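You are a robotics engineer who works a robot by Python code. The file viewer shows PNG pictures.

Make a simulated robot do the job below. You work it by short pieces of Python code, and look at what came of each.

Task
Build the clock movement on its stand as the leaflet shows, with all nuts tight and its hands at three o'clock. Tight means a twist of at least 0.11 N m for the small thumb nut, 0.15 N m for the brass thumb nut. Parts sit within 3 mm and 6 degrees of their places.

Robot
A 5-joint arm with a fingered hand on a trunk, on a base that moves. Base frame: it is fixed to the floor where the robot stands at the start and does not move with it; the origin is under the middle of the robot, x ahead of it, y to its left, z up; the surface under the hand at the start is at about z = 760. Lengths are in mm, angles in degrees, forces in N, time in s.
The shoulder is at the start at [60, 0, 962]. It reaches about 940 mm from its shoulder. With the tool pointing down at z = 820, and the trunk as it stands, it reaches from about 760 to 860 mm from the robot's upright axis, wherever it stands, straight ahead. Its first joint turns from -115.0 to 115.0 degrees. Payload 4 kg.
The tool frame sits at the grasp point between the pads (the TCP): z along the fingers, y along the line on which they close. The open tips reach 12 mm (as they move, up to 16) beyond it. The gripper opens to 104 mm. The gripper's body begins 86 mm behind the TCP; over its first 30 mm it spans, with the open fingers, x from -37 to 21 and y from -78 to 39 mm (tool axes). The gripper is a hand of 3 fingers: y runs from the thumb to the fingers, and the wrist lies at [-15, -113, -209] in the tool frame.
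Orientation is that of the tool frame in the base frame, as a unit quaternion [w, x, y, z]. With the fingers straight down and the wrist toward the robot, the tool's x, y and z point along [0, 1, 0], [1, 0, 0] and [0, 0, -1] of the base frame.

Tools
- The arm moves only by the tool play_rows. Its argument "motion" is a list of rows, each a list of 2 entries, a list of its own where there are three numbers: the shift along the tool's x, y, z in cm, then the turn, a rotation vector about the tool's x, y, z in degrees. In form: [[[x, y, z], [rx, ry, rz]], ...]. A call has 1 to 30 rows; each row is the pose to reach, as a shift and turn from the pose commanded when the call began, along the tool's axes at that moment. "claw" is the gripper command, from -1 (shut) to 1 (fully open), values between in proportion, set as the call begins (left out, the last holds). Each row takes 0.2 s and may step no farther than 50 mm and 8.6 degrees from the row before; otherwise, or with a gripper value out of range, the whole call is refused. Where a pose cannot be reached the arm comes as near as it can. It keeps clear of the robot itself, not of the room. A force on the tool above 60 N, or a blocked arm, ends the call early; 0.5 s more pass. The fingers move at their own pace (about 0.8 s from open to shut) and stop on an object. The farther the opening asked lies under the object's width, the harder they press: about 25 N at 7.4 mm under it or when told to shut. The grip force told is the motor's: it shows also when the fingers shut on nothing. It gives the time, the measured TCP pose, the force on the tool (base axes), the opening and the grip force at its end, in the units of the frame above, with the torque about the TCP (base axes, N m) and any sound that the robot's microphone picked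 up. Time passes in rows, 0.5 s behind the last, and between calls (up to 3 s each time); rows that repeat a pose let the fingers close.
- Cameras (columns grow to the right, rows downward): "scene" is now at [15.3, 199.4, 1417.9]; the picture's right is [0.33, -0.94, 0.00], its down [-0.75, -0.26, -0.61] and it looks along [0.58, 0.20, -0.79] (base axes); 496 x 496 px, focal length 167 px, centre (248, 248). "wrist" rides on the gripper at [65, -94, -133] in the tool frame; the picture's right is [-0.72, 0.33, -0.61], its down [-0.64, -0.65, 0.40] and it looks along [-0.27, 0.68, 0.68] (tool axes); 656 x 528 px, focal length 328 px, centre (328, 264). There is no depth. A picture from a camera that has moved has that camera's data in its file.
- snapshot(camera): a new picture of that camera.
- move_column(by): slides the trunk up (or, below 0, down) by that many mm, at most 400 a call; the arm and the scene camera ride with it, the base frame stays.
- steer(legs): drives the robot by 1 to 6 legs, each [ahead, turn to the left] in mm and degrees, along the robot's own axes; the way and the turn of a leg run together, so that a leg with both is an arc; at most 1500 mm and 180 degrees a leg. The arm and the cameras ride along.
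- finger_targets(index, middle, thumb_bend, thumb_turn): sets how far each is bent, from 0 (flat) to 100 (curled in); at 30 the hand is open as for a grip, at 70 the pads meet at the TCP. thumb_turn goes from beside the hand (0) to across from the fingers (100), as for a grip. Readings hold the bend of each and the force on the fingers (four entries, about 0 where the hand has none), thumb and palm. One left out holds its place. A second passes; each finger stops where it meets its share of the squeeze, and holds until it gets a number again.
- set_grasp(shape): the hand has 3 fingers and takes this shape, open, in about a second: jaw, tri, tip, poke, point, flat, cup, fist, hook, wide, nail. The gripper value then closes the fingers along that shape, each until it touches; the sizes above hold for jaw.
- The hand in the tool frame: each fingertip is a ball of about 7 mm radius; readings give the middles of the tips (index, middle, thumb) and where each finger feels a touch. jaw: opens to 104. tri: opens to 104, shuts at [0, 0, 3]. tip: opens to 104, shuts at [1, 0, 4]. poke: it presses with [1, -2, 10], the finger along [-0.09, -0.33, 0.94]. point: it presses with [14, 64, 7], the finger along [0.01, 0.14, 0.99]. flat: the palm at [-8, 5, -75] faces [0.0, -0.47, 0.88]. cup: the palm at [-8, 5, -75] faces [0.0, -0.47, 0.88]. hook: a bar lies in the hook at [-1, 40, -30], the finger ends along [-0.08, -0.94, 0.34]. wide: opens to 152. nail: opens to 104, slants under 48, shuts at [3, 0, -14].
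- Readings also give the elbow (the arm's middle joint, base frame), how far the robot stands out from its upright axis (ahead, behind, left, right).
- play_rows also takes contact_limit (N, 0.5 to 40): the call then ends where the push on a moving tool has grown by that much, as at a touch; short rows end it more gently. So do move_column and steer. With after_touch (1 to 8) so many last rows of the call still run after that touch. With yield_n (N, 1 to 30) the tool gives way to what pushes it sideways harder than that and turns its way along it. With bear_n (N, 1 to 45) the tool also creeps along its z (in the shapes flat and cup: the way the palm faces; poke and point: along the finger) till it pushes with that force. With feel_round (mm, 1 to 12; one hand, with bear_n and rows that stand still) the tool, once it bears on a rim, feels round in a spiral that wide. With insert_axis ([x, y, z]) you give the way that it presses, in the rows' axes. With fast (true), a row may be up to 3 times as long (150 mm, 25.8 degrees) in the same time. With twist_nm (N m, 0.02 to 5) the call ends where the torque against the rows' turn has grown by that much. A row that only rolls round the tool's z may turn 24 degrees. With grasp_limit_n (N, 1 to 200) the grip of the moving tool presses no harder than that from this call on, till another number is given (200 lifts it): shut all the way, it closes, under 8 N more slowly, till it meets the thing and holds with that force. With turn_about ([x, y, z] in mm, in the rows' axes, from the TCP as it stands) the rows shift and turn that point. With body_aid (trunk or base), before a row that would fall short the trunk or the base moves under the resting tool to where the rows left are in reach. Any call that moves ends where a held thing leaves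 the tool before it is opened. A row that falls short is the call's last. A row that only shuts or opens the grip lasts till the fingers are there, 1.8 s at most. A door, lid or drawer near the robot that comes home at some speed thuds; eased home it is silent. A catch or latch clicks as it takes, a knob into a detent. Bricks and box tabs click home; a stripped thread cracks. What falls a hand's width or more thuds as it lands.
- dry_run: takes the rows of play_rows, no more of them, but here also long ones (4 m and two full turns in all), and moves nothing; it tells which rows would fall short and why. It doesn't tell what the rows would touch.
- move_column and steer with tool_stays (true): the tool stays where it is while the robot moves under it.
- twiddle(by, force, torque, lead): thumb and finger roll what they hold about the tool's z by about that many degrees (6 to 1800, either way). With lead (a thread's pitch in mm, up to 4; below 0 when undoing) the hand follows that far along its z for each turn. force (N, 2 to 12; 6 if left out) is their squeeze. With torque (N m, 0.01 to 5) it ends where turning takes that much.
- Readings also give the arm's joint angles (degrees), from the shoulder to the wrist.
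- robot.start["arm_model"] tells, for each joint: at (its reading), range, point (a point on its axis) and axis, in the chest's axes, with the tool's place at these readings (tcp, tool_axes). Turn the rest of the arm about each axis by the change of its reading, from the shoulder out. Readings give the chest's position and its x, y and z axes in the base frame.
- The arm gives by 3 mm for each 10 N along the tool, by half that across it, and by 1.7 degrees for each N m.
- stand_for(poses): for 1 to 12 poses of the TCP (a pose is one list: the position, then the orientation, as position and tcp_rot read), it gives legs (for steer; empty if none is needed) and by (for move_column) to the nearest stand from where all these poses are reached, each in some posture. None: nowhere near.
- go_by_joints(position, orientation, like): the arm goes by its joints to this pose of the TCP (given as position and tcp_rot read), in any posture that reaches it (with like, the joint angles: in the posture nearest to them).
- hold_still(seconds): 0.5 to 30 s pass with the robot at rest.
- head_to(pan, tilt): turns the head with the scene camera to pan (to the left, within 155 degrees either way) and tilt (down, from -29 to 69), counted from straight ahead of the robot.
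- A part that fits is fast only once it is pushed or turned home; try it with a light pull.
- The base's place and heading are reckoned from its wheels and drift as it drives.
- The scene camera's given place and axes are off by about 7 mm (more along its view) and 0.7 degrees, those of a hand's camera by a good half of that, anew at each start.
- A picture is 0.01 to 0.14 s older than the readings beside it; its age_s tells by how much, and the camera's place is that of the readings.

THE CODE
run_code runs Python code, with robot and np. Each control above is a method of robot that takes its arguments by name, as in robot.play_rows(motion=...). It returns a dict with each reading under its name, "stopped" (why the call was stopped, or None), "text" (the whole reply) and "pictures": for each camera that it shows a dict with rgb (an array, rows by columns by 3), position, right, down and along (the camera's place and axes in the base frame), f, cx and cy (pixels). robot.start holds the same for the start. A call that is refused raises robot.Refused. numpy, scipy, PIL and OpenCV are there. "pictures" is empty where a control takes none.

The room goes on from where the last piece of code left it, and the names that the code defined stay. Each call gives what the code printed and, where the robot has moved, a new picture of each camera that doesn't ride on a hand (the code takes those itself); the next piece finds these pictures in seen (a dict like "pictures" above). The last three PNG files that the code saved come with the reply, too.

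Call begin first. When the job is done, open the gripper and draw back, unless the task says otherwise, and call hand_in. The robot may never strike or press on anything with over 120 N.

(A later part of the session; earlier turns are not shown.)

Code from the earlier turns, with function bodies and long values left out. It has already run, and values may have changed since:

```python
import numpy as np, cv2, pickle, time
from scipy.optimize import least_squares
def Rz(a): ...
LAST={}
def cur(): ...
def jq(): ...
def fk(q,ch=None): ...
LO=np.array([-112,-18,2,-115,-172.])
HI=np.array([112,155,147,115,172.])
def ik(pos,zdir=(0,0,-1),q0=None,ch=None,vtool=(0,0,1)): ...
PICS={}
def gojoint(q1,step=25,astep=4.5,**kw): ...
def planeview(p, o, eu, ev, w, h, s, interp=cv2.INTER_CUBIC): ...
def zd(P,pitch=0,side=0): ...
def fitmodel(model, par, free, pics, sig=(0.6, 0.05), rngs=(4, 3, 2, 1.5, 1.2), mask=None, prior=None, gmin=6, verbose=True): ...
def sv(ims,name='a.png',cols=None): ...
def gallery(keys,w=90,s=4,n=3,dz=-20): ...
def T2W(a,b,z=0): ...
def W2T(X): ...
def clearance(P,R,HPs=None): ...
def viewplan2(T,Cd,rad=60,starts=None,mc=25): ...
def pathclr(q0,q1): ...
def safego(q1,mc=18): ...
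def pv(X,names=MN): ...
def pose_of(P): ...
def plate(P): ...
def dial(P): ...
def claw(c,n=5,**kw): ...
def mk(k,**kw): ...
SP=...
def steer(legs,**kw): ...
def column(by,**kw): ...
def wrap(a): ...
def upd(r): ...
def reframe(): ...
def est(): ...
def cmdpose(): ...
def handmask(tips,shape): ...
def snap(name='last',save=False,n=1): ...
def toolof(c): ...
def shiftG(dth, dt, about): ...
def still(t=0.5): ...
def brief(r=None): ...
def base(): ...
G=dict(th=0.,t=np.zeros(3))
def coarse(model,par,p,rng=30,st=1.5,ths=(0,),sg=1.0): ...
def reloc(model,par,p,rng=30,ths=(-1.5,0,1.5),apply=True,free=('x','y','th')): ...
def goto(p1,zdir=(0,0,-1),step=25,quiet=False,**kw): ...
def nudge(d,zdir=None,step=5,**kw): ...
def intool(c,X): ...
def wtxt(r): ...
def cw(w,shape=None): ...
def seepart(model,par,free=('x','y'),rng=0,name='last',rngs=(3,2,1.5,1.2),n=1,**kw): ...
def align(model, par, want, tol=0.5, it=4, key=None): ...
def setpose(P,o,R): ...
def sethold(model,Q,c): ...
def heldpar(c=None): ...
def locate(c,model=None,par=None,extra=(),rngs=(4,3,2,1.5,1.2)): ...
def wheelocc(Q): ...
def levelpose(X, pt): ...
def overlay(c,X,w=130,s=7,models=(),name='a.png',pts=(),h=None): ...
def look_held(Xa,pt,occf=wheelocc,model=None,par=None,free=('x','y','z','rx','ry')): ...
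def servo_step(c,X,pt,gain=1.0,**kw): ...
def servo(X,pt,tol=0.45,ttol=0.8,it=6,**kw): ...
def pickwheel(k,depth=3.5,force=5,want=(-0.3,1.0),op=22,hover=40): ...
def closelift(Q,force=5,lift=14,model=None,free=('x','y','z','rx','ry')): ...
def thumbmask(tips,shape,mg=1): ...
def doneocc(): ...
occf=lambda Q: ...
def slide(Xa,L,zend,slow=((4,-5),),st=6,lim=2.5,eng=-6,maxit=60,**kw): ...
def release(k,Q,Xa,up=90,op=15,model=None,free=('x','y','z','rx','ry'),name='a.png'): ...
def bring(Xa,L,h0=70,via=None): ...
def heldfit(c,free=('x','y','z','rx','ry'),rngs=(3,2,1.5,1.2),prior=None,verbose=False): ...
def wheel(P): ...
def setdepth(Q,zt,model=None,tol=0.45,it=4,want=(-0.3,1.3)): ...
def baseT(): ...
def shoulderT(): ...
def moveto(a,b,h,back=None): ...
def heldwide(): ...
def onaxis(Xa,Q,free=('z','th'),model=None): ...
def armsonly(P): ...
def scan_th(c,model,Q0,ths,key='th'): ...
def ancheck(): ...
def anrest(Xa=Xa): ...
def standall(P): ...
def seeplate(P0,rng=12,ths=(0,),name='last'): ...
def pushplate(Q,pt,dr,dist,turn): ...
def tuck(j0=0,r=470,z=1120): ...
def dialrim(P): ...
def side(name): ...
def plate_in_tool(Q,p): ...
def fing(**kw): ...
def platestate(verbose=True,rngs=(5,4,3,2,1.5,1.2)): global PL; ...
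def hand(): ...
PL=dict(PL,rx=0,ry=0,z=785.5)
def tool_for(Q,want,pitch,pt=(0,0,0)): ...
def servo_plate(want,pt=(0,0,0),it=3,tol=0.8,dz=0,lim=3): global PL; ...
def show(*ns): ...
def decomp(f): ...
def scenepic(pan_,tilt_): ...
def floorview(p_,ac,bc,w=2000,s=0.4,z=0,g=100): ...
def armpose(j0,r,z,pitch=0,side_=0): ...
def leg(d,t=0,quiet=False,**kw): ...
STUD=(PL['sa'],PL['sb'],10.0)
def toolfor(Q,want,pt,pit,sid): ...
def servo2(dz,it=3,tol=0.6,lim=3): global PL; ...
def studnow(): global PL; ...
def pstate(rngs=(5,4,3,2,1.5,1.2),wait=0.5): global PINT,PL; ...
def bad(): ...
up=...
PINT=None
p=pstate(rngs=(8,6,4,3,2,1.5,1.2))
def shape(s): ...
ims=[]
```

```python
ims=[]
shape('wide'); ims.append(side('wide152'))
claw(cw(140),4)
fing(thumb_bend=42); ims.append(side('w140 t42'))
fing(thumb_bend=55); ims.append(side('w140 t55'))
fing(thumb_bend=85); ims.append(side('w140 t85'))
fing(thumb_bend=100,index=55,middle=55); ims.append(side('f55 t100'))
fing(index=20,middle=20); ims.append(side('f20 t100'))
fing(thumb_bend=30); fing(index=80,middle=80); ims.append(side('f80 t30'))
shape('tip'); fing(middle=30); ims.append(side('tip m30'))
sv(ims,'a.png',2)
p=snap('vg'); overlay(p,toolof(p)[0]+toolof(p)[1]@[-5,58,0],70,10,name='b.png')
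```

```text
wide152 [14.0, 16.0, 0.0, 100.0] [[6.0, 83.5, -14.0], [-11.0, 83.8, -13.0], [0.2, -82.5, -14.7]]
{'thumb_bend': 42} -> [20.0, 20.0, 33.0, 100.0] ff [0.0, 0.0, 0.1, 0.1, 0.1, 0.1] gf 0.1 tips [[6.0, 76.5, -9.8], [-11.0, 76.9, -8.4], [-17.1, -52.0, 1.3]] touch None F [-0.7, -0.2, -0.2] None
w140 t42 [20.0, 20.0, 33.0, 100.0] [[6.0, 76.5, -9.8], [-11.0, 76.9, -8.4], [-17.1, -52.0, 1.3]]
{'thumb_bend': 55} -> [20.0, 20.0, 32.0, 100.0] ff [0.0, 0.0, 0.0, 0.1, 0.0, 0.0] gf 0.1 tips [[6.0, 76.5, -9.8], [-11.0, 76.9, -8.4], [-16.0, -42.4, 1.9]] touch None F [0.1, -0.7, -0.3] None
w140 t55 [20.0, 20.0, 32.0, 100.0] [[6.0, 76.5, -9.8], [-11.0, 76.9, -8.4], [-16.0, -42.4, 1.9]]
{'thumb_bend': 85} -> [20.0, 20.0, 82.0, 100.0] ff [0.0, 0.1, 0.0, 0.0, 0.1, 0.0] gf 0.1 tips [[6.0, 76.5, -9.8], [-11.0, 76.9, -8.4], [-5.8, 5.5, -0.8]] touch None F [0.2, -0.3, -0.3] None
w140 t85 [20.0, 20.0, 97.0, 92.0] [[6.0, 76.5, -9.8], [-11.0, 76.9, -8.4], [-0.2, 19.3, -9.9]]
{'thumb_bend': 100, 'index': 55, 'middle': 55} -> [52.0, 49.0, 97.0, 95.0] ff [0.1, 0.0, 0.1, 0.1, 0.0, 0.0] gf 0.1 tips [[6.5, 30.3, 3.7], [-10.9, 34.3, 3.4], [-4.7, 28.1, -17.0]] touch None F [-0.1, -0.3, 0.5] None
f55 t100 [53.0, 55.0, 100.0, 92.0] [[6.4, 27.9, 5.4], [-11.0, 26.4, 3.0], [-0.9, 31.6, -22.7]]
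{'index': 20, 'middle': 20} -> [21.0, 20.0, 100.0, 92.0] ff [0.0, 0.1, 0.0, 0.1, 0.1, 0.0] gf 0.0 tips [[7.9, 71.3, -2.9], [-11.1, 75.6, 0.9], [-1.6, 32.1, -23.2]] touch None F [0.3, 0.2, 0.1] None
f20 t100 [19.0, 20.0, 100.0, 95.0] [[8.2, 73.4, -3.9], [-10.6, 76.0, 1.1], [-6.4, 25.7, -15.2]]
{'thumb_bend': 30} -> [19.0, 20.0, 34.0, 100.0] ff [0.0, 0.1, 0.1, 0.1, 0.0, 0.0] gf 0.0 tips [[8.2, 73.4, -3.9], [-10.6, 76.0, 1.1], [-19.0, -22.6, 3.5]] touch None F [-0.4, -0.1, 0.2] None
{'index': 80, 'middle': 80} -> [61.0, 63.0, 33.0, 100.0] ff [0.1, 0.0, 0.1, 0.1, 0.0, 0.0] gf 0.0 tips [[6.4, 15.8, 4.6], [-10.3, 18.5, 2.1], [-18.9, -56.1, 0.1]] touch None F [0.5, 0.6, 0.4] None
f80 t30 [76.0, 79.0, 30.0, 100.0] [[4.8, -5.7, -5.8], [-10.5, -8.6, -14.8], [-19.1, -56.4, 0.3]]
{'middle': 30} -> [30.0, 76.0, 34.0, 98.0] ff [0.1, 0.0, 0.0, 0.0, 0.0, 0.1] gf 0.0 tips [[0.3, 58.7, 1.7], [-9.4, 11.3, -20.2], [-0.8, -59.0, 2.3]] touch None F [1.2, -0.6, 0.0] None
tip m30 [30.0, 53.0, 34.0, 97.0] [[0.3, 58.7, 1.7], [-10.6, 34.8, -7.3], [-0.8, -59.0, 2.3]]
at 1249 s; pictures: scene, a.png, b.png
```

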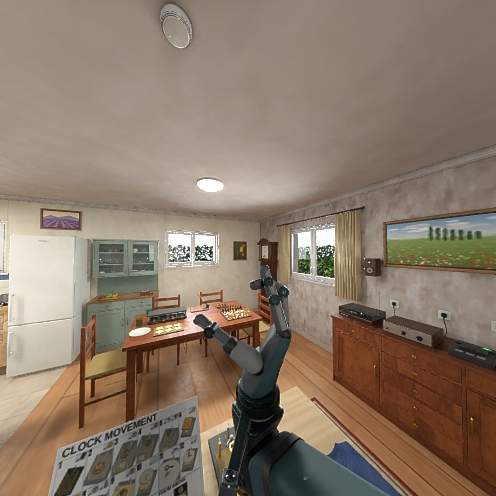

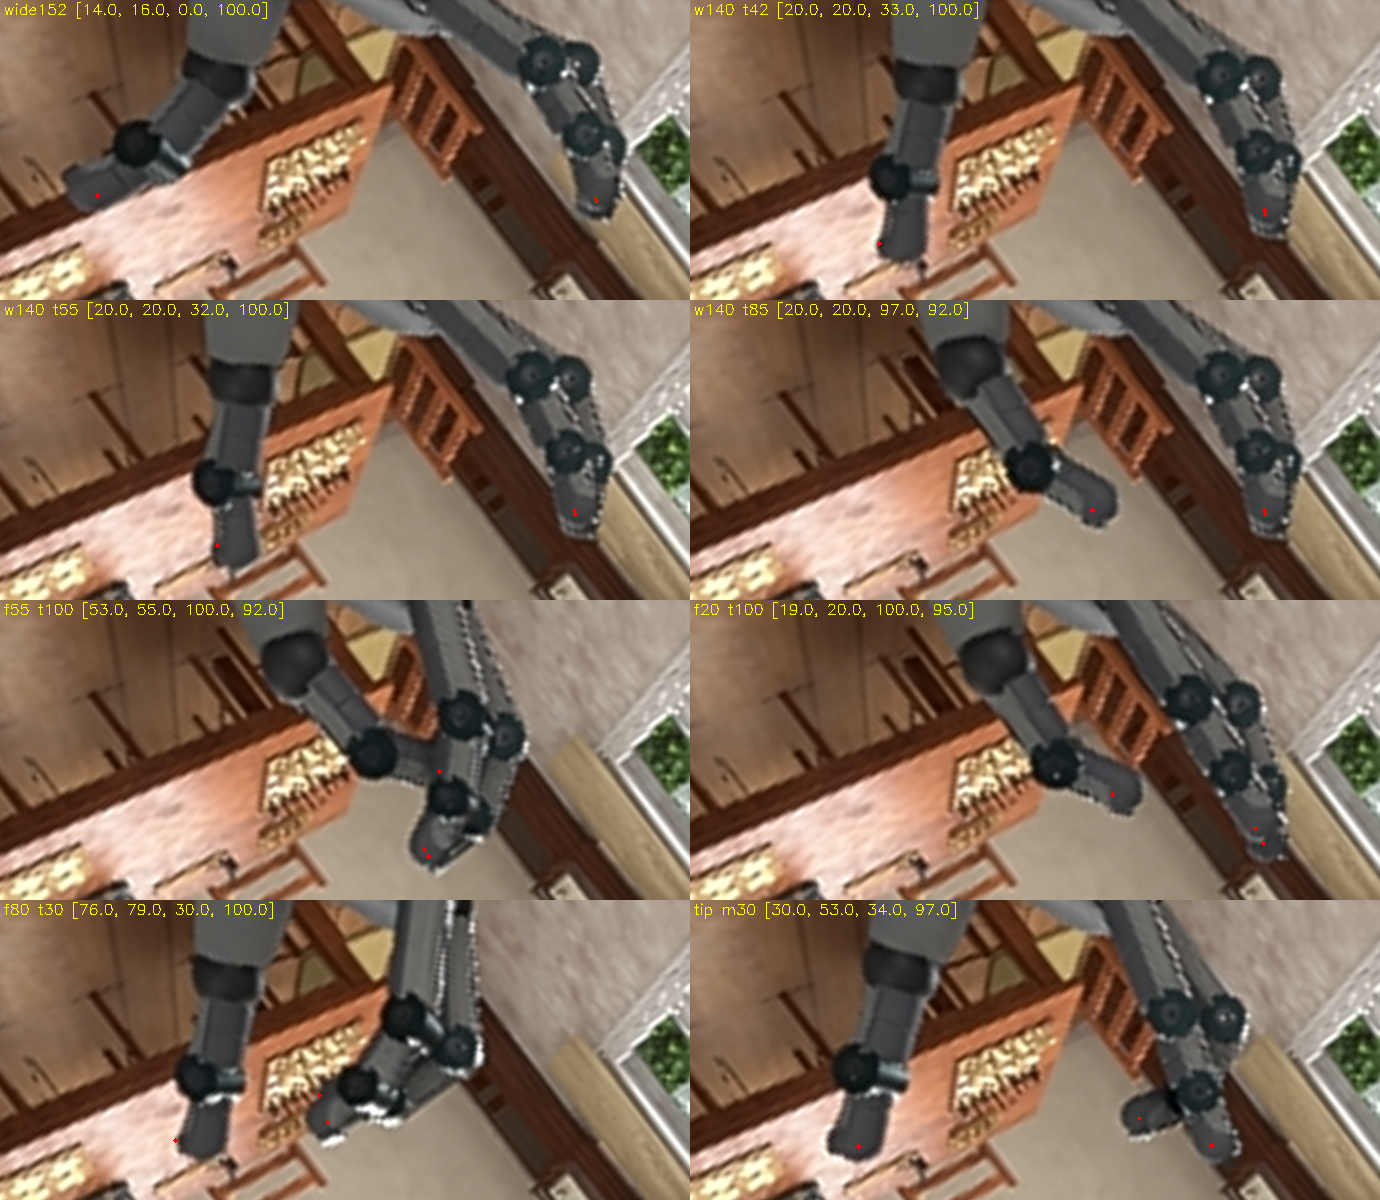

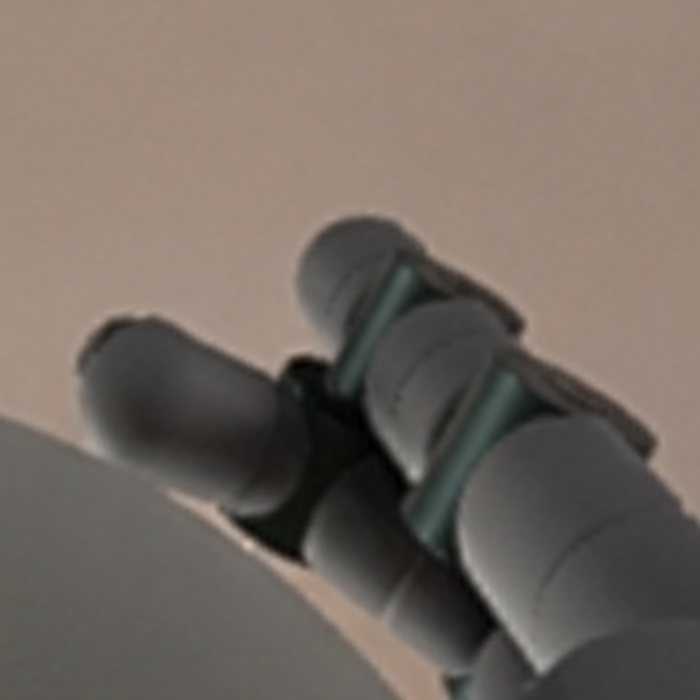

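```python
shape('tip'); still(1.0); shape('tip'); claw(cw(16),6); still(1); hand()
upd(robot.head_to(pan=60,tilt=55))
gojoint(armpose(-39,470,1120)); gojoint(armpose(-67,600,960))
X,z=toolfor(PL,[0.7,0,3.5],(PL['sa'],PL['sb'],11.5),0,0)
goto(X+[0,0,60],z); goto(X+[0,0,22],z,step=12)
STUD=(PL['sa'],PL['sb'],11.5); tp=np.array(LAST['fingertips']); WANT=(tp[0]+tp[2])/2; print(WANT)
PL.update(rx=0,ry=0)
p=servo2(20); p=servo2(0,it=4,tol=0.5,lim=2); hand()
overlay(p,toolof(p)[0],90,9,[plate(PL)],'a.png')
```

```text
w 15.3 gf 0.1 ff [0.0, 0.0, 0.0] tips [[0.7, 14.7, 4.7], [-8.9, -3.8, -47.1], [-0.1, -16.1, 2.4]] touch None F [0.31, -0.22, -0.06] M [0.03, 0.0, -0.02]
t1270 T [751.6 393.6 859.2] yaw 36.1 z [-0.002, -0.003, -1.0] F [-0.1, -0.4, -0.5] M [0.05, 0.02, -0.02] w 15.3 gf 0.1 stop None {}
t1272 T [752.1 394.1 822.4] yaw 36.1 z [-0.002, -0.003, -1.0] F [0.0, -0.1, -0.2] M [-0.01, 0.0, 0.02] w 15.3 gf 0.0 stop None {}
[ 0.3  -0.7   3.55]
stud in tool [ 1.38  0.03 25.21] b axis [ 0.15  0.99 -0.  ] d [-0.94  0.82 -1.66] med 0.18
stud in tool [ 0.73  0.82 23.75] b axis [ 0.15  0.99 -0.  ] d [-0.17  1.52 -0.2 ] med 0.19
stud in tool [ 0.6   0.07 23.1 ] b axis [ 0.15  0.99 -0.  ] d [-0.16  0.75  0.45] med 0.15
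stud in tool [ 0.62  0.18 23.13] b axis [ 0.15  0.99 -0.  ] d [ -0.17   0.88 -19.58] med 0.17
stud in tool [ 0.35 -1.8   3.83] b axis [ 0.15  0.99 -0.  ] d [-0.22 -1.08 -0.27] med 0.18
stud in tool [ 1.19 -0.87  2.71] b axis [ 0.15  0.99 -0.  ] d [-0.9  -0.03  0.84] med 0.26
stud in tool [ 1.24 -2.04  3.55] b axis [ 0.16  0.99 -0.  ] d [-1.14 -1.18  0.  ] med 0.25
w 15.3 gf 0.1 ff [0.0, 0.0, 0.0] tips [[0.7, 14.7, 4.7], [-8.9, -3.8, -47.1], [-0.1, -16.1, 2.4]] touch None F [-0.09, -0.05, 0.14] M [-0.02, 0.01, -0.01]
at 1279 s; pictures: scene, a.png
```

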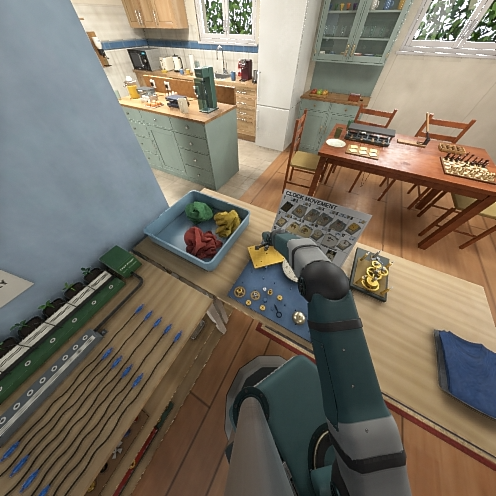

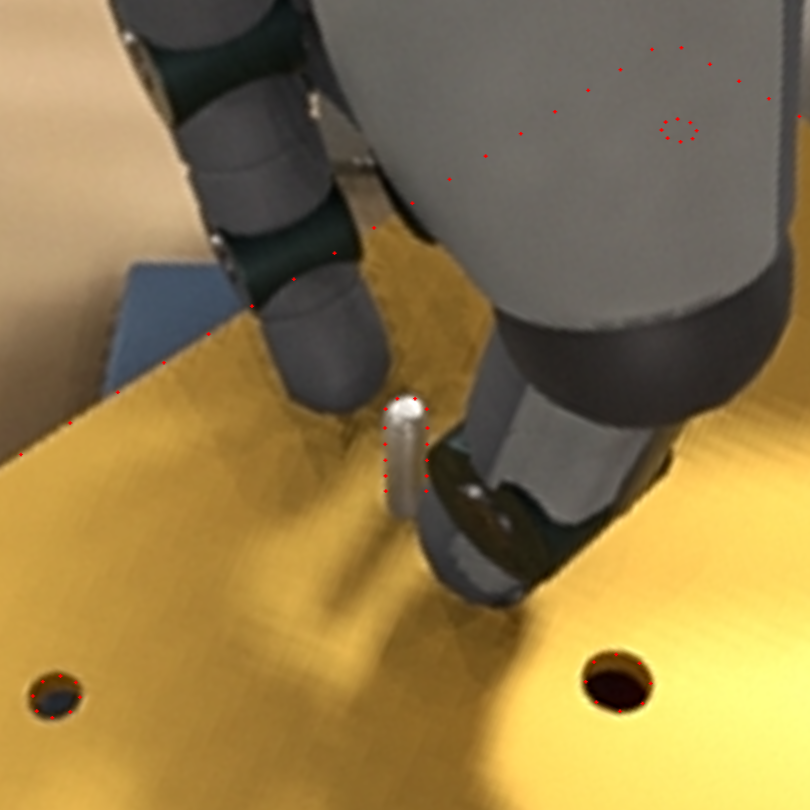

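```python
Rt=est()[1]; nudge(Rt@[0.7,-0.8,0],step=1); t,p=studnow()
claw(cw(9),3); claw(-1,4,grasp_limit_n=4); still(); hand()
PINT=None; p=pstate()
for i in range(5):
    nudge([0,0,0.8],step=1); p=pstate(wait=1.0); print('    ',LAST['fingertips'][0],LAST['fingertips'][2],LAST.get('touch'))
```

```text
stud in tool [-0.36 -0.41  2.92] b axis [ 0.15  0.99 -0.  ] med 0.26
w 0.1 gf 3.8 ff [0.1, 0.0, 0.1] tips [[1.3, 5.3, 3.9], [-8.9, -3.7, -54.9], [-0.1, -5.8, 2.8]] touch None F [-0.56, 1.55, -0.39] M [-0.01, -0.01, -0.02]
t1285 [724.3 374.4 790.4] yaw -48.9 tilt(a,b) [-1.37  0.54] | stud [ 0.79 -1.43 -1.14] edge [ 3.48 35.49 10.64] ang [ 4.8   0.45 -1.39] | F [-0.76, 1.58, -0.03] ff [0.0, 0.0, 0.1] w 0.1 med 0.24
t1286 [725.  374.  790.7] yaw -48.4 tilt(a,b) [-1.19  0.66] | stud [ 0.18 -1.12 -0.33] edge [ 3.2  35.76 11.52] ang [ 5.28  0.55 -1.24] | F [-0.68, 1.0, -0.24] ff [0.1, 0.0, 0.0] w 0.1 med 0.07
     [1.3, 5.3, 3.9] [0.1, -7.1, 3.4] None
t1288 [726.6 372.6 792.8] yaw -46.6 tilt(a,b) [0.72 1.75] | stud [-0.66 -0.96 -0.87] edge [ 3.87 35.52 11.7 ] ang [7.05 1.66 0.69] | F [-1.26, 1.16, -0.72] ff [0.1, 0.1, 0.0] w 0.1 med 0.30
     [1.3, 5.3, 3.9] [0.1, -7.1, 3.4] None
t1289 [727.5 372.1 790.9] yaw -46.7 tilt(a,b) [0.67 1.12] | stud [-2.08  0.27  0.86] edge [ 2.39 36.9  12.99] ang [6.96 0.98 0.59] | F [-0.72, 0.87, -0.33] ff [0.0, 0.0, 0.0] w 0.1 med 0.28
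     [1.3, 5.3, 3.9] [0.1, -7.1, 3.4] None
t1291 [726.7 372.7 793.2] yaw -47.2 tilt(a,b) [0.53 3.05] | stud [-1.43  0.52  1.96] edge [ 2.63 36.76 15.35] ang [6.43 2.93 0.5 ] | F [-0.58, 0.4, -0.33] ff [0.1, 0.0, 0.0] w 0.1 med 0.17
     [0.9, 4.2, 3.4] [0.1, -7.1, 3.4] None
t1292 [727.6 372.2 791.7] yaw -47.3 tilt(a,b) [0.38 2.25] | stud [-2.13  0.21  3.1 ] edge [ 1.92 36.64 15.96] ang [6.42 2.11 0.36] | F [-0.38, 0.55, 0.04] ff [0.1, 0.1, 0.1] w 0.1 med 0.23
     [0.9, 4.2, 3.4] [0.1, -7.1, 3.4] None
at 1292 s; pictures: scene
```

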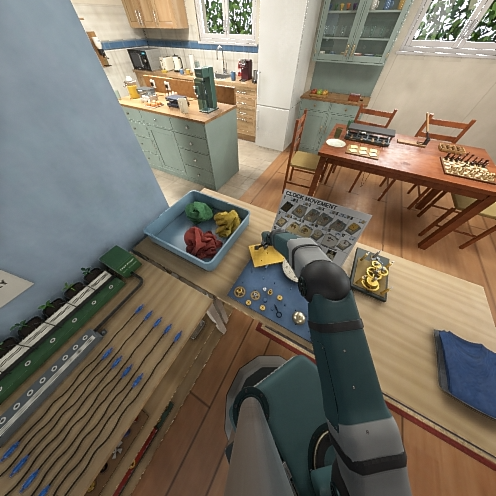

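```python
p=snap(); im1=overlay(p,toolof(p)[0],90,7,[],None)
claw(cw(16),4); nudge([0,0,25],step=8,contact_limit=2)
PL.update(rx=0,ry=0,z=785.5); PL,p=seeplate(PL,rng=12,ths=(-4,-2,0,2,4)); print(W2T(pose_of(PL)[0]),PL['th']-SP['th'])
im2=overlay(p,pose_of(PL)[0],210,3,[plate(PL)],None)
sv([im1,im2],'a.png')
```

```text
plate shift [12.64  7.81 -0.03] th -47.9 med 0.21
[732.91 370.62 785.5 ] -47.76838715547127
at 1296 s; pictures: scene, a.png
```

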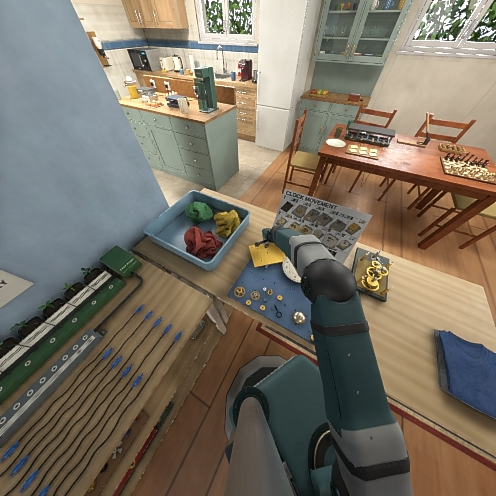

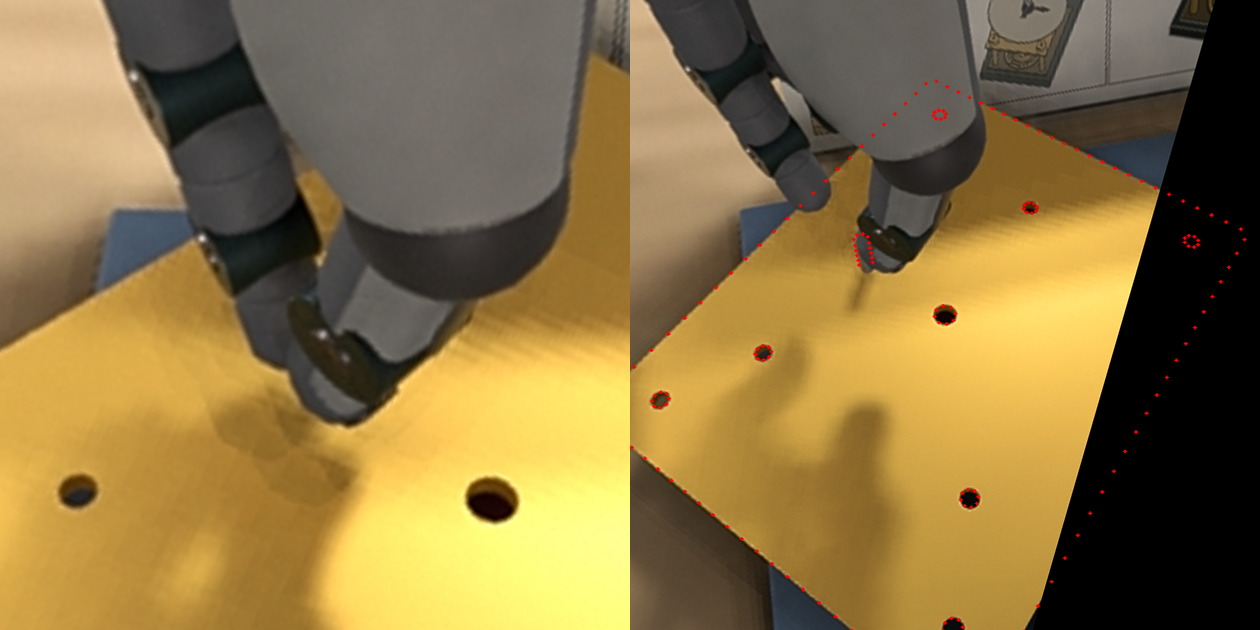

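```python
def Fw():
    f=np.array(LAST.get('mean force') or LAST['ft_force']); return W2T(Rz(G['th'])@f)
claw(-1,4,grasp_limit_n=8); still()
o,R=pose_of(PL)
X=T2W(W2T(o)[0]-15,W2T(o)[1]-8,785.5+13+6)
goto(X+[0,0,20],step=10); goto(X,step=6,contact_limit=2)
r=nudge([0,0,-10],step=1,contact_limit=4); still(); print(Fw(),W2T(est()[0]),LAST.get('touch'))
def plshift():
    global PL
    p=snap(); PL=fitmodel(plate,coarse(plate,PL,p,5,1.0),['x','y','th','z'],[p],sig=None,rngs=(4,3,2,1.5,1.2),prior=dict(z=0.5),verbose=False)[0]
    print('   plate',W2T(pose_of(PL)[0]).round(1),'yaw %.1f'%(PL['th']-SP['th']),'med %.2f'%fitmodel.med,'tcp',W2T(est()[0]).round(1),'F',Fw().round(1)); return p
plshift()
for i in range(4):
    r=nudge(T2W(-2.5,0,0),step=1.25); print('moving',W2T(Rz(G['th'])@np.array(LAST['ft_force'])).round(1)); still(); p=plshift()
```

```text
t1300 T [718.3 362.1 822.7] yaw 35.6 z [0.001, -0.001, -1.0] F [-1.1, 0.0, -0.1] M [0.02, -0.02, 0.05] w 0.0 gf 7.9 stop None {}
t1301 T [716.5 362.1 802.9] yaw 35.7 z [0.001, -0.001, -1.0] F [0.7, 0.0, 0.3] M [0.0, -0.04, -0.01] w 0.0 gf 7.8 stop None {}
STOPPED stopped in row 8: the force on the tool changed by as much as was asked; the commanded pose now lies on the row's line, as far along as the tool got
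[-0.4  -0.09  0.94] [716.99 362.48 799.43] None
   plate [732.6 370.8 785.6] yaw -47.8 med 0.10 tcp [717.  362.5 799.4] F [-0.4 -0.1  0.9]
moving [-0.2 -0.   0. ]
   plate [732.8 371.  785.7] yaw -47.8 med 0.14 tcp [714.6 360.9 799.3] F [-0.  -0.3  0.6]
moving [-0.5  0.2 -0.2]
   plate [732.8 370.3 785.7] yaw -47.8 med 0.13 tcp [712.3 361.9 799.9] F [-0.   0.3 -0.4]
moving [-0.2 -0.6  0.2]
   plate [733.2 370.8 785.7] yaw -47.8 med 0.11 tcp [710.3 362.5 799.5] F [ 0.1 -0.   0.1]
moving [-0.2 -0.2  1.3]
   plate [733.  371.3 786. ] yaw -47.8 med 0.11 tcp [707.8 363.7 800.3] F [-0.1 -0.   0.3]
at 1308 s; pictures: scene
```

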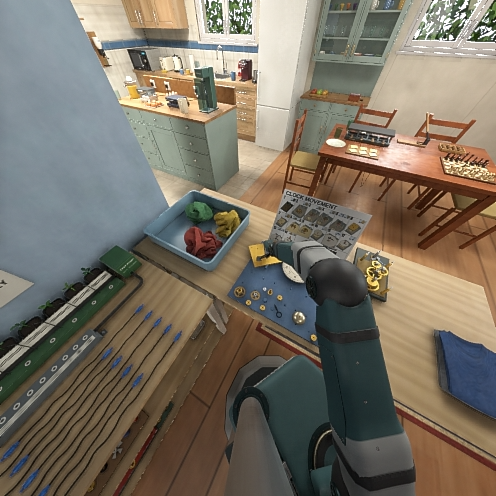

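```python
def pressdrag(dirv,fz=5.5,n=4,st=2.5):
    for i in range(6):
        still(); f=Fw()[2]
        if f>fz-1: break
        nudge([0,0,-min(1.5,(fz-f)*0.35)],step=1)
    print('pressed',Fw().round(1),LAST.get('touch'),LAST['finger forces']); plshift()
    for i in range(n):
        r=nudge(np.array(dirv)*st,step=1.25); still(); p=plshift()
    return p
pressdrag(T2W(-1,0,0),n=3)
nudge([0,0,40],step=8)
shape('wide'); still(1); hand()
tp=np.array(LAST['fingertips'])[2]
X,z=toolfor(PL,tp,(-10,-12,7+5),10,0); print(W2T(X))
goto(X+[0,0,25],z,step=12); goto(X,z,step=4,contact_limit=2)
r=nudge([0,0,-8],step=1,contact_limit=2)
p=pressdrag(T2W(-1,0,0),n=4)
nudge([0,0,50],step=8)
```

```text
pressed [-0.4 -1.2  5. ] None [0.1, 0.0, 0.1, 0.0, 0.0, 0.0]
   plate [732.3 371.9 785. ] yaw -47.7 med 0.14 tcp [706.5 364.9 798.2] F [-0.4 -1.2  5. ]
   plate [732.8 371.6 785.4] yaw -47.7 med 0.14 tcp [706.  364.5 798.9] F [1.2 0.4 4.2]
   plate [732.6 370.9 785.5] yaw -47.8 med 0.10 tcp [703.4 364.1 799.4] F [1.4 0.4 4.4]
   plate [733.  371.3 785.2] yaw -47.8 med 0.12 tcp [701.4 363.7 798.4] F [ 1.  -0.5  4.5]
w 151.8 gf 0.1 ff [0.1, 0.1, 0.0] tips [[6.1, 83.0, -14.7], [-11.3, 83.6, -12.7], [0.4, -83.7, -15.1]] touch None F [0.12, 0.02, 0.1] M [-0.01, 0.04, 0.0]
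[786.7  419.99 796.88]
t1320 T [787.6 421.3 821.7] yaw 35.7 z [0.137, 0.104, -0.985] F [-0.8, 0.6, 0.2] M [-0.01, 0.02, -0.01] w 151.8 gf 0.0 stop None {}
t1322 T [787.  422.3 795.9] yaw 35.7 z [0.137, 0.106, -0.985] F [0.6, -0.4, -0.4] M [-0.01, 0.04, 0.02] w 151.8 gf 0.1 stop None {}
STOPPED stopped in row 6: the force on the tool changed by as much as was asked; the commanded pose now lies on the row's line, as far along as the tool got
pressed [ 1.1 -0.1  4.7] [None, None, [0.0, -85.0, -11.2]] [0.1, 0.0, 0.0, 0.0, 4.7, 0.0]
   plate [732.6 371.  785. ] yaw -47.7 med 0.15 tcp [785.9 421.1 789.9] F [ 1.1 -0.1  4.7]
   plate [732.7 371.1 784.7] yaw -47.8 med 0.19 tcp [783.6 422.8 789.8] F [ 1.8 -0.5  4.6]
   plate [732.3 370.3 785.3] yaw -47.8 med 0.14 tcp [782.  422.1 789.7] F [ 2.3 -0.3  4.3]
   plate [732.8 370.8 785.1] yaw -47.8 med 0.15 tcp [779.3 421.5 790.2] F [1.7 0.1 3.9]
   plate [732.3 371.8 785.9] yaw -47.7 med 0.17 tcp [777.5 421.9 790.6] F [1.9 1.3 4.8]
at 1337 s; pictures: scene
```

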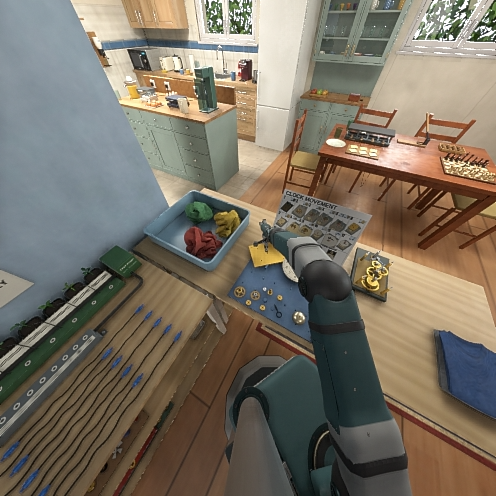

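```python
show('pushplate')
shape('jaw'); still(0.8); shape('jaw'); claw(cw(30),3,grasp_limit_n=200); hand()
pics=[]
for (a,b) in ((690,330),(600,300)):
    X=T2W(a,b,930); goto(X,zd(X,-8),step=20); still(); pics.append(snap('mp%d'%a,n=2))
def topview(p_,ac,bc,w,s,z,g=20):
    im=planeview(p_,T2W(ac,bc,z),T2W(0,-1,0),T2W(-1,0,0),w,w,s).copy()
    for a in range(0,1200,g):
        v=int((ac-a+w/2)*s)
        if 0<=v<w*s:
            cv2.putText(im,str(a),(2,v+4),0,0.4,(255,255,0))
            for b in range(-700,700,g): cv2.circle(im,(int((bc-b+w/2)*s),v),1,(255,255,0),-1)
    for b in range(-700,700,2*g):
        u=int((bc-b+w/2)*s)
        if 0<=u<w*s: cv2.putText(im,str(b),(u-12,12),0,0.4,(255,255,0))
    return im
sv([topview(p_,600,330,300,2.6,767.3) for p_ in pics],'a.png')
```

```text
## pushplate (Q, pt, dr, dist, turn) o=pose_of(Q)#0; R=#1; tip=(np.array(LAST['fingertips'][0])+[]+(0, 0, 1.5)); X0=(o+(R@np.array([(pt[0]-(dr[0]*13)),(pt[1]-(dr[1]*13)),-2.0]))); tcp={q=ik(X)#0; e=#1; return (X-(fk(q)[1]@tip))}; goto((tcp(X0)+[]+(0, 0, 50)),quiet=True); goto((tcp(X0)+[]+(0, 0, 20)),step=15,quiet=True); r=goto(tcp(X0),step=4,quiet=True,contact_limit=2.5); ifnot r['stopped'] ->L364; LOAD_ASSERTION_ERROR ; RAISE_VARARGS ; L364:; d=((R@Rz((turn/2)))@np.array([dr[0],dr[1],0])); r=goto(tcp((X0+(d*(dist+5.7)))),step=3,contact_limit=14); nudge((-d*5)); nudge([]+(0, 0, 55),step=15); return None 

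w 28.3 gf 0.1 ff [0.0, 0.1, 0.0] tips [[5.4, 21.8, 4.1], [-10.6, 21.8, 3.8], [-0.5, -22.5, 2.7]] touch None F [-0.08, 0.14, 0.07] M [0.0, -0.01, 0.0]
t1344 T [688.8 329.7 929.5] yaw 34.8 z [-0.105, -0.075, -0.992] F [-1.1, 0.1, -1.0] M [0.0, -0.01, 0.0] w 29.1 gf 0.1 stop None {}
t1346 T [597.2 302.  929.3] yaw 37.5 z [-0.105, -0.078, -0.991] F [-0.3, -0.2, 0.7] M [-0.01, -0.02, 0.03] w 29.1 gf 0.0 stop None {}
at 1347 s; pictures: scene, a.png
```

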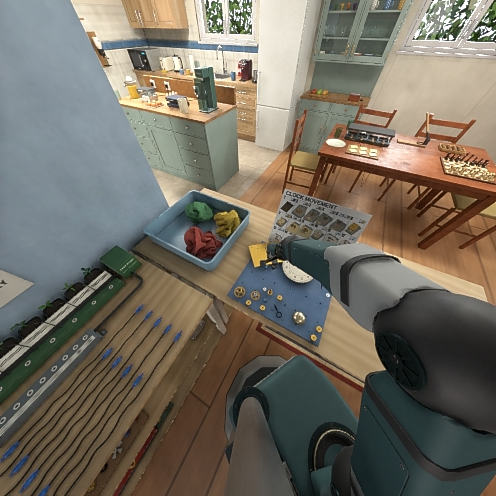

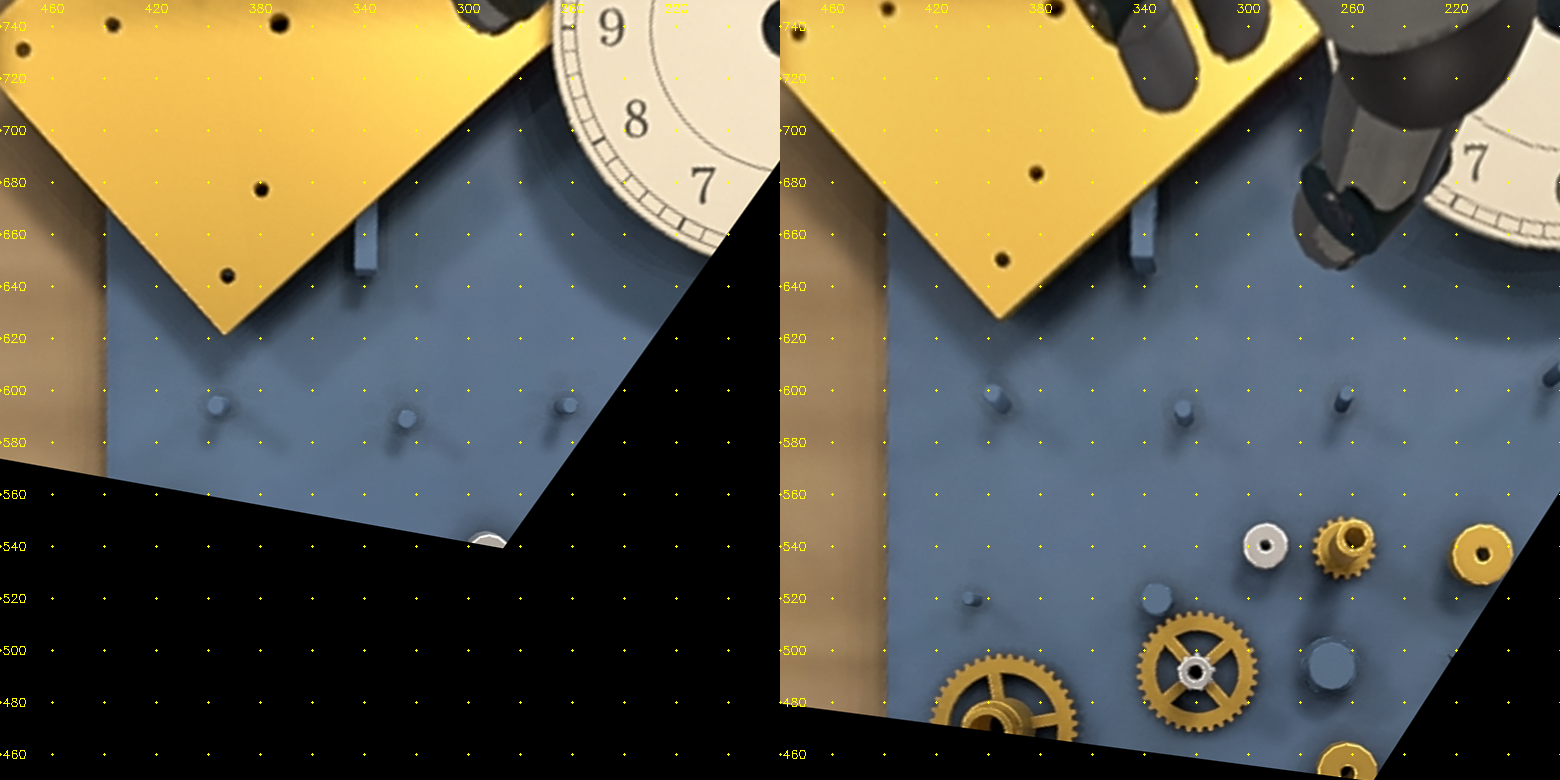

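```python
def ikrev(X,pitch,j6=170,pt=(0,0,0),q0=None,ch=None):
    pt=np.array(pt,float)
    if q0 is None:
        q0=jq()
        if abs(q0[4]-j6)>40: q0=np.array([q0[0],45,80,10,j6])
    def f(x):
        P,R=fk(np.r_[x,j6],ch); return np.r_[P+R@pt-X,5*(np.degrees(np.arcsin(-R[2,2]))-pitch)]
    s=least_squares(f,np.clip(np.array(q0[:4],float),LO[:4]+.01,HI[:4]-.01),bounds=(LO[:4],HI[:4])); return np.r_[s.x,j6],np.linalg.norm(s.fun)
for cz in (1090,1000):
  ch=(np.array([0,0,cz]),np.eye(3))
  for pit in (35,0):
    for D in (450,550,650,750,850,900):
        q,e=ikrev(np.array([60+D,0,775.]),pit,170,pt=(-2,52,4),q0=[0,45,80,10],ch=ch); P,R=fk(q,ch)
        print(cz,pit,D,q.round(0),'e%.1f'%e,'yaw %.1f'%np.degrees(np.arctan2(R[1,2],R[0,2])),'xz %.3f'%R[2,0],'y',R[:,1].round(2))
```

```text
1090 35 450 [ -2.  33. 128.   1. 170.] e0.0 yaw 9.1 xz 0.054 y [-0.55 -0.16 -0.82]
1090 35 550 [ -1.  42. 108.  12. 170.] e0.0 yaw 8.7 xz 0.054 y [-0.56 -0.15 -0.82]
1090 35 650 [ -1.  53.  83.  26. 170.] e0.0 yaw 8.5 xz 0.054 y [-0.56 -0.15 -0.82]
1090 35 750 [ -1.  72.  45.  45. 170.] e0.0 yaw 8.4 xz 0.054 y [-0.56 -0.15 -0.82]
1090 35 850 [ -1.  89.  12.  53. 170.] e54.2 yaw 7.8 xz 0.074 y [-0.45 -0.15 -0.88]
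1090 35 900 [ -1.  90.  12.  48. 170.] e93.1 yaw 7.5 xz 0.086 y [-0.38 -0.14 -0.91]
1090 0 450 [ -2.  48. 145. -66. 170.] e0.0 yaw 7.7 xz 0.139 y [ 0.02 -0.14 -0.99]
1090 0 550 [ -1.  48. 129. -50. 170.] e0.0 yaw 7.4 xz 0.139 y [ 0.02 -0.14 -0.99]
1090 0 650 [ -1.  53. 110. -36. 170.] e0.0 yaw 7.2 xz 0.139 y [ 0.02 -0.14 -0.99]
1090 0 750 [ -1.  61.  87. -22. 170.] e0.0 yaw 7.0 xz 0.139 y [ 0.02 -0.14 -0.99]
1090 0 850 [ -1.  76.  54.  -3. 170.] e0.0 yaw 6.9 xz 0.139 y [ 0.02 -0.14 -0.99]
1090 0 900 [ -1.  96.  12.  18. 170.] e2.7 yaw 6.9 xz 0.140 y [ 0.02 -0.14 -0.99]
1000 35 450 [ -2.  19. 129.  15. 170.] e0.0 yaw 9.1 xz 0.054 y [-0.55 -0.16 -0.82]
1000 35 550 [ -1.  31. 108.  23. 170.] e0.0 yaw 8.7 xz 0.054 y [-0.56 -0.15 -0.82]
1000 35 650 [ -1.  44.  83.  34. 170.] e0.0 yaw 8.5 xz 0.054 y [-0.56 -0.15 -0.82]
1000 35 750 [ -1.  64.  46.  52. 170.] e0.0 yaw 8.4 xz 0.054 y [-0.56 -0.15 -0.82]
1000 35 850 [ -1.  82.  12.  60. 170.] e51.9 yaw 7.8 xz 0.074 y [-0.46 -0.15 -0.88]
1000 35 900 [ -1.  83.  12.  55. 170.] e89.9 yaw 7.5 xz 0.086 y [-0.38 -0.14 -0.91]
1000 0 450 [ -2.  27. 147. -45. 170.] e25.0 yaw 7.6 xz 0.136 y [-0.01 -0.14 -0.99]
1000 0 550 [ -1.  31. 134. -39. 170.] e0.0 yaw 7.4 xz 0.139 y [ 0.02 -0.14 -0.99]
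1000 0 650 [ -1.  39. 114. -27. 170.] e0.0 yaw 7.2 xz 0.139 y [ 0.02 -0.14 -0.99]
1000 0 750 [ -1.  50.  92. -15. 170.] e0.0 yaw 7.0 xz 0.139 y [ 0.02 -0.14 -0.99]
1000 0 850 [ -1.  65.  61.   1. 170.] e0.0 yaw 6.9 xz 0.139 y [ 0.02 -0.14 -0.99]
1000 0 900 [ -1.  79.  33.  15. 170.] e0.0 yaw 6.9 xz 0.139 y [ 0.02 -0.14 -0.99]
at 1347 s; pictures: none, as the robot has not moved
```

```python
shape('poke'); still(0.8); hand()
def look_plate(rng=12,ths=(-4,-2,0,2,4)):
    global PL
    still(); p=snap(); PL.update(rx=0,ry=0,z=785.5)
    Q=coarse(plate,PL,p,rng,1.5,ths=ths); PL=fitmodel(plate,Q,['x','y','th'],[p],sig=None,rngs=(4,3,2,1.5,1.2),verbose=False)[0]
    print('   plate',W2T(pose_of(PL)[0]).round(1),'yaw %.1f'%(PL['th']-SP['th']),'med %.2f'%fitmodel.med); return p
def tipto(Xt,pit=-8,**kw):
    tip=np.array(LAST['fingertips'][0]); X=Xt.copy()
    for i in range(3):
        z=zd(X,pit); X=Xt-fk(ik(X,z)[0])[1]@tip
    return goto(X,z,quiet=True,**kw)
def pushedge(pt,n,dT,steps,st=6,pit=-8,gap=12):
    o,R=pose_of(PL); n=R@np.array([n[0],n[1],0.]); X0=o+R@[pt[0],pt[1],0]+n*gap+[0,0,-0.5]
    print('start',W2T(X0))
    tipto(X0+[0,0,50],pit,step=20); tipto(X0+[0,0,20],pit,step=12)
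    r=tipto(X0,pit,step=4,contact_limit=2.5); assert not r['stopped']
    X=X0-n*(gap-7.5); tipto(X,pit,step=3)
    d=T2W(dT[0],dT[1],0); d/=np.linalg.norm(d)
    for i in range(steps):
        X=X+d*st; r=tipto(X,pit,step=2,contact_limit=14); still(); print('F',Fw().round(1),LAST['finger forces'][0]); look_plate(8,(-9,-7,-5,-3,-1.5,0,1.5,3))
        if r['stopped']: break
    o,R=pose_of(PL)
    nudge(-d*3+n*4,step=3); nudge([0,0,70],step=15)
pushedge((90.2,-15),(1,0),(-1,0.25),5)
p=look_plate(); overlay(p,pose_of(PL)[0],330,3,[plate(PL)],'a.png')
```

```text
w 0.0 gf 0.0 ff [0.1, 0.0, 0.1] tips [[2.6, -2.0, 1.8], [-9.1, -3.5, -46.3], [6.3, -3.8, -40.5]] touch None F [0.07, 0.04, -0.27] M [-0.02, -0.02, -0.02]
start [789.83 285.97 785.39]
F [ 1.3 -1.3  0.2] 1.9
   plate [731.2 372.4 785.5] yaw -49.0 med 0.34
F [ 1.1 -1.6 -0.1] 2.0
   plate [727.  376.2 785.5] yaw -52.3 med 0.32
F [ 1.5 -1.8 -0.3] 2.4
   plate [724.6 379.8 785.5] yaw -54.0 med 0.42
F [ 0.9 -2.4  2.2] 2.9
   plate [721.2 383.2 785.5] yaw -58.5 med 0.29
F [ 1.6 -3.2  1.6] 3.2
   plate [719.  387.  785.5] yaw -58.3 med 0.41
   plate [719.3 387.1 785.5] yaw -58.2 med 0.17
at 1370 s; pictures: scene, a.png
```

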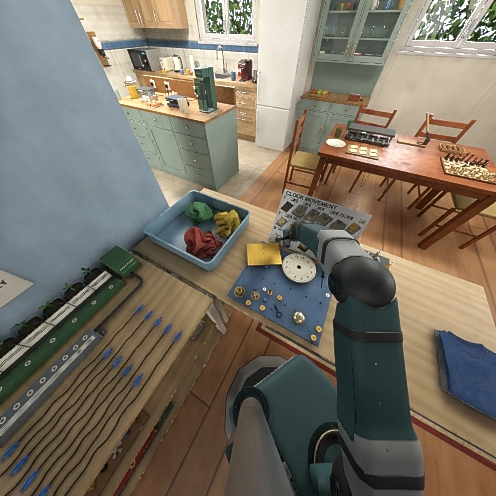

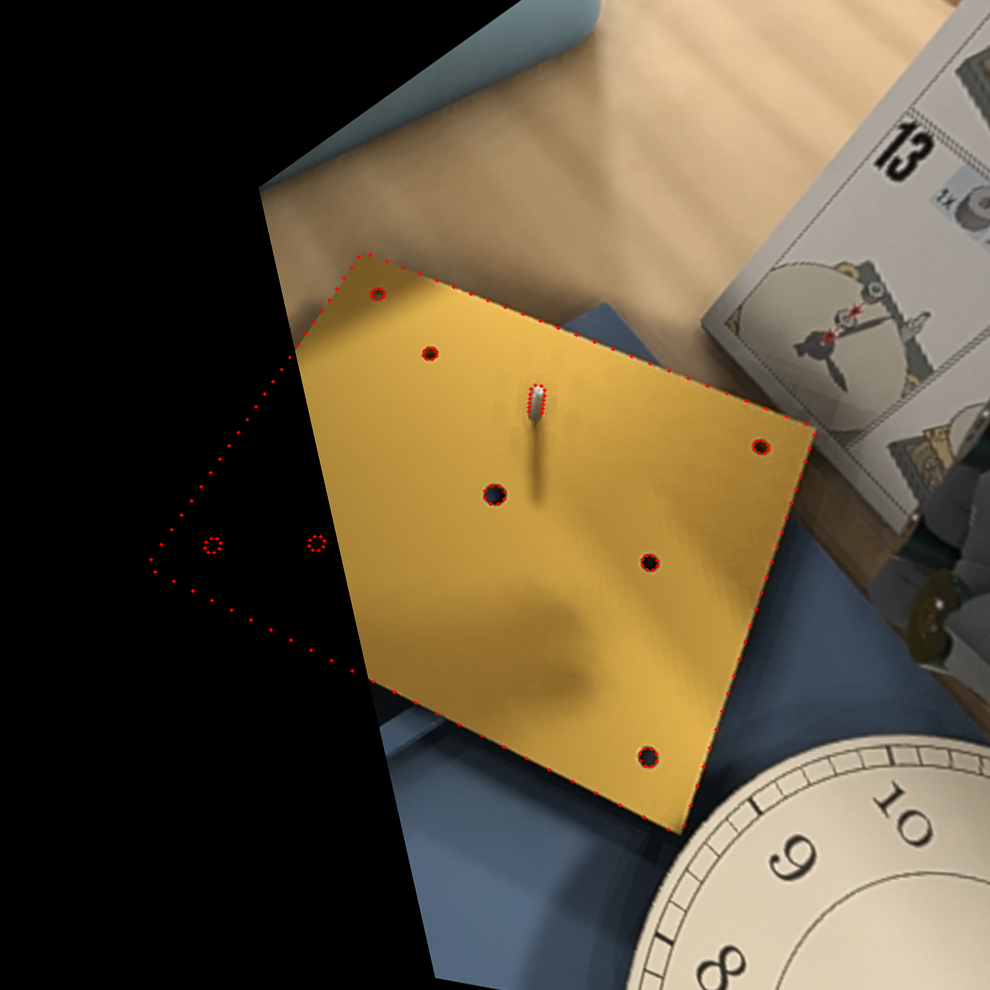

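```python
def pushedge(pt,n,dist,st=8,pit=0,gap=12,turn=0,dT=None):
    o,R=pose_of(PL); n=R@np.array([n[0],n[1],0.]); X0=o+R@[pt[0],pt[1],0]+n*gap+[0,0,0.5]
    tipto(X0+[0,0,50],pit,step=20); tipto(X0+[0,0,20],pit,step=12)
    r=tipto(X0,pit,step=4,contact_limit=2.5); assert not r['stopped']
    X=X0-n*(gap-6); tipto(X,pit,step=3)
    d=-Rz(turn/2)@n if dT is None else T2W(dT[0],dT[1],0)/np.hypot(*dT)
    k=int(np.ceil(dist/st))
    for i in range(k):
        X=X+d*dist/k; r=tipto(X,pit,step=2,contact_limit=8); still(); print('F',Fw().round(1),LAST['finger forces'][0]); look_plate(10,(-9,-7,-5,-3,-1.5,0,1.5,3))
        if r['stopped']: break
    nudge(-d*6,step=3); nudge([0,0,70],step=15)
pushedge((-90.2,56),(-1,0),24,turn=-11)
p=look_plate(); overlay(p,pose_of(PL)[0],330,3,[plate(PL)],'a.png')
```

```text
F [-0.6  2.   0.2] 1.6
   plate [720.1 382.4 785.5] yaw -61.2 med 0.16
F [-0.9  1.4  0.3] 1.5
   plate [720.4 375.8 785.5] yaw -64.5 med 0.09
F [-0.6  1.  -0.1] 1.2
   plate [720.9 370.  785.5] yaw -67.1 med 0.14
   plate [720.9 371.1 785.5] yaw -67.1 med 0.11
at 1387 s; pictures: scene, a.png
```

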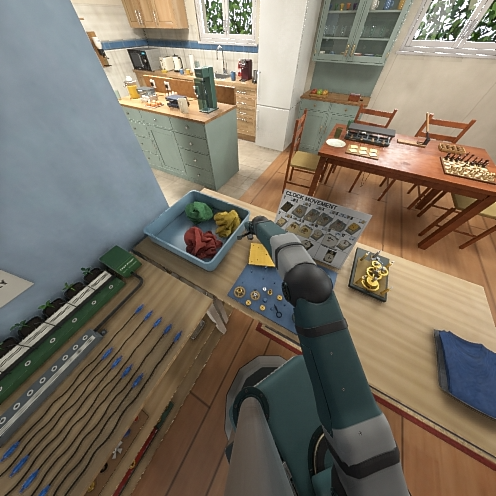

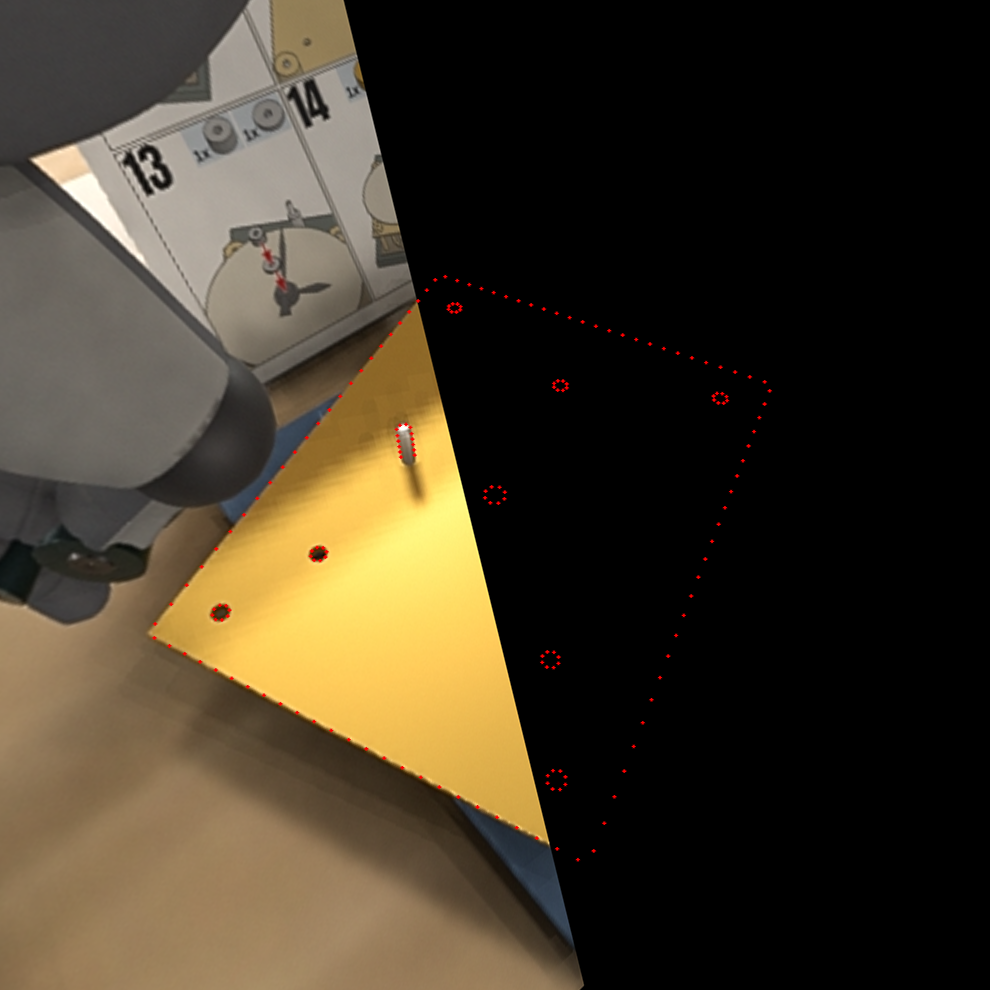

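```python
pushedge((-58,-70.2),(0,-1),32,turn=-16)
X=T2W(720,345,900); goto(X,zd(X,-8),step=20,quiet=True)
p=look_plate(); overlay(p,pose_of(PL)[0],330,3,[plate(PL)],'a.png')
```

```text
F [-0.3 -0.3  0.5] 0.0
   plate [730.6 372.7 785.5] yaw -73.3 med 0.27
F [-1.8 -0.1 -0.1] 2.4
   plate [731.2 373.3 785.5] yaw -74.1 med 0.09
F [-1.1 -0.4  0. ] 1.4
   plate [739.  373.1 785.5] yaw -78.9 med 0.38
F [-2.5  0.2  0.6] 2.5
   plate [744.  373.7 785.5] yaw -82.5 med 0.14
   plate [743.7 373.3 785.5] yaw -82.5 med 0.14
at 1406 s; pictures: scene, a.png
```

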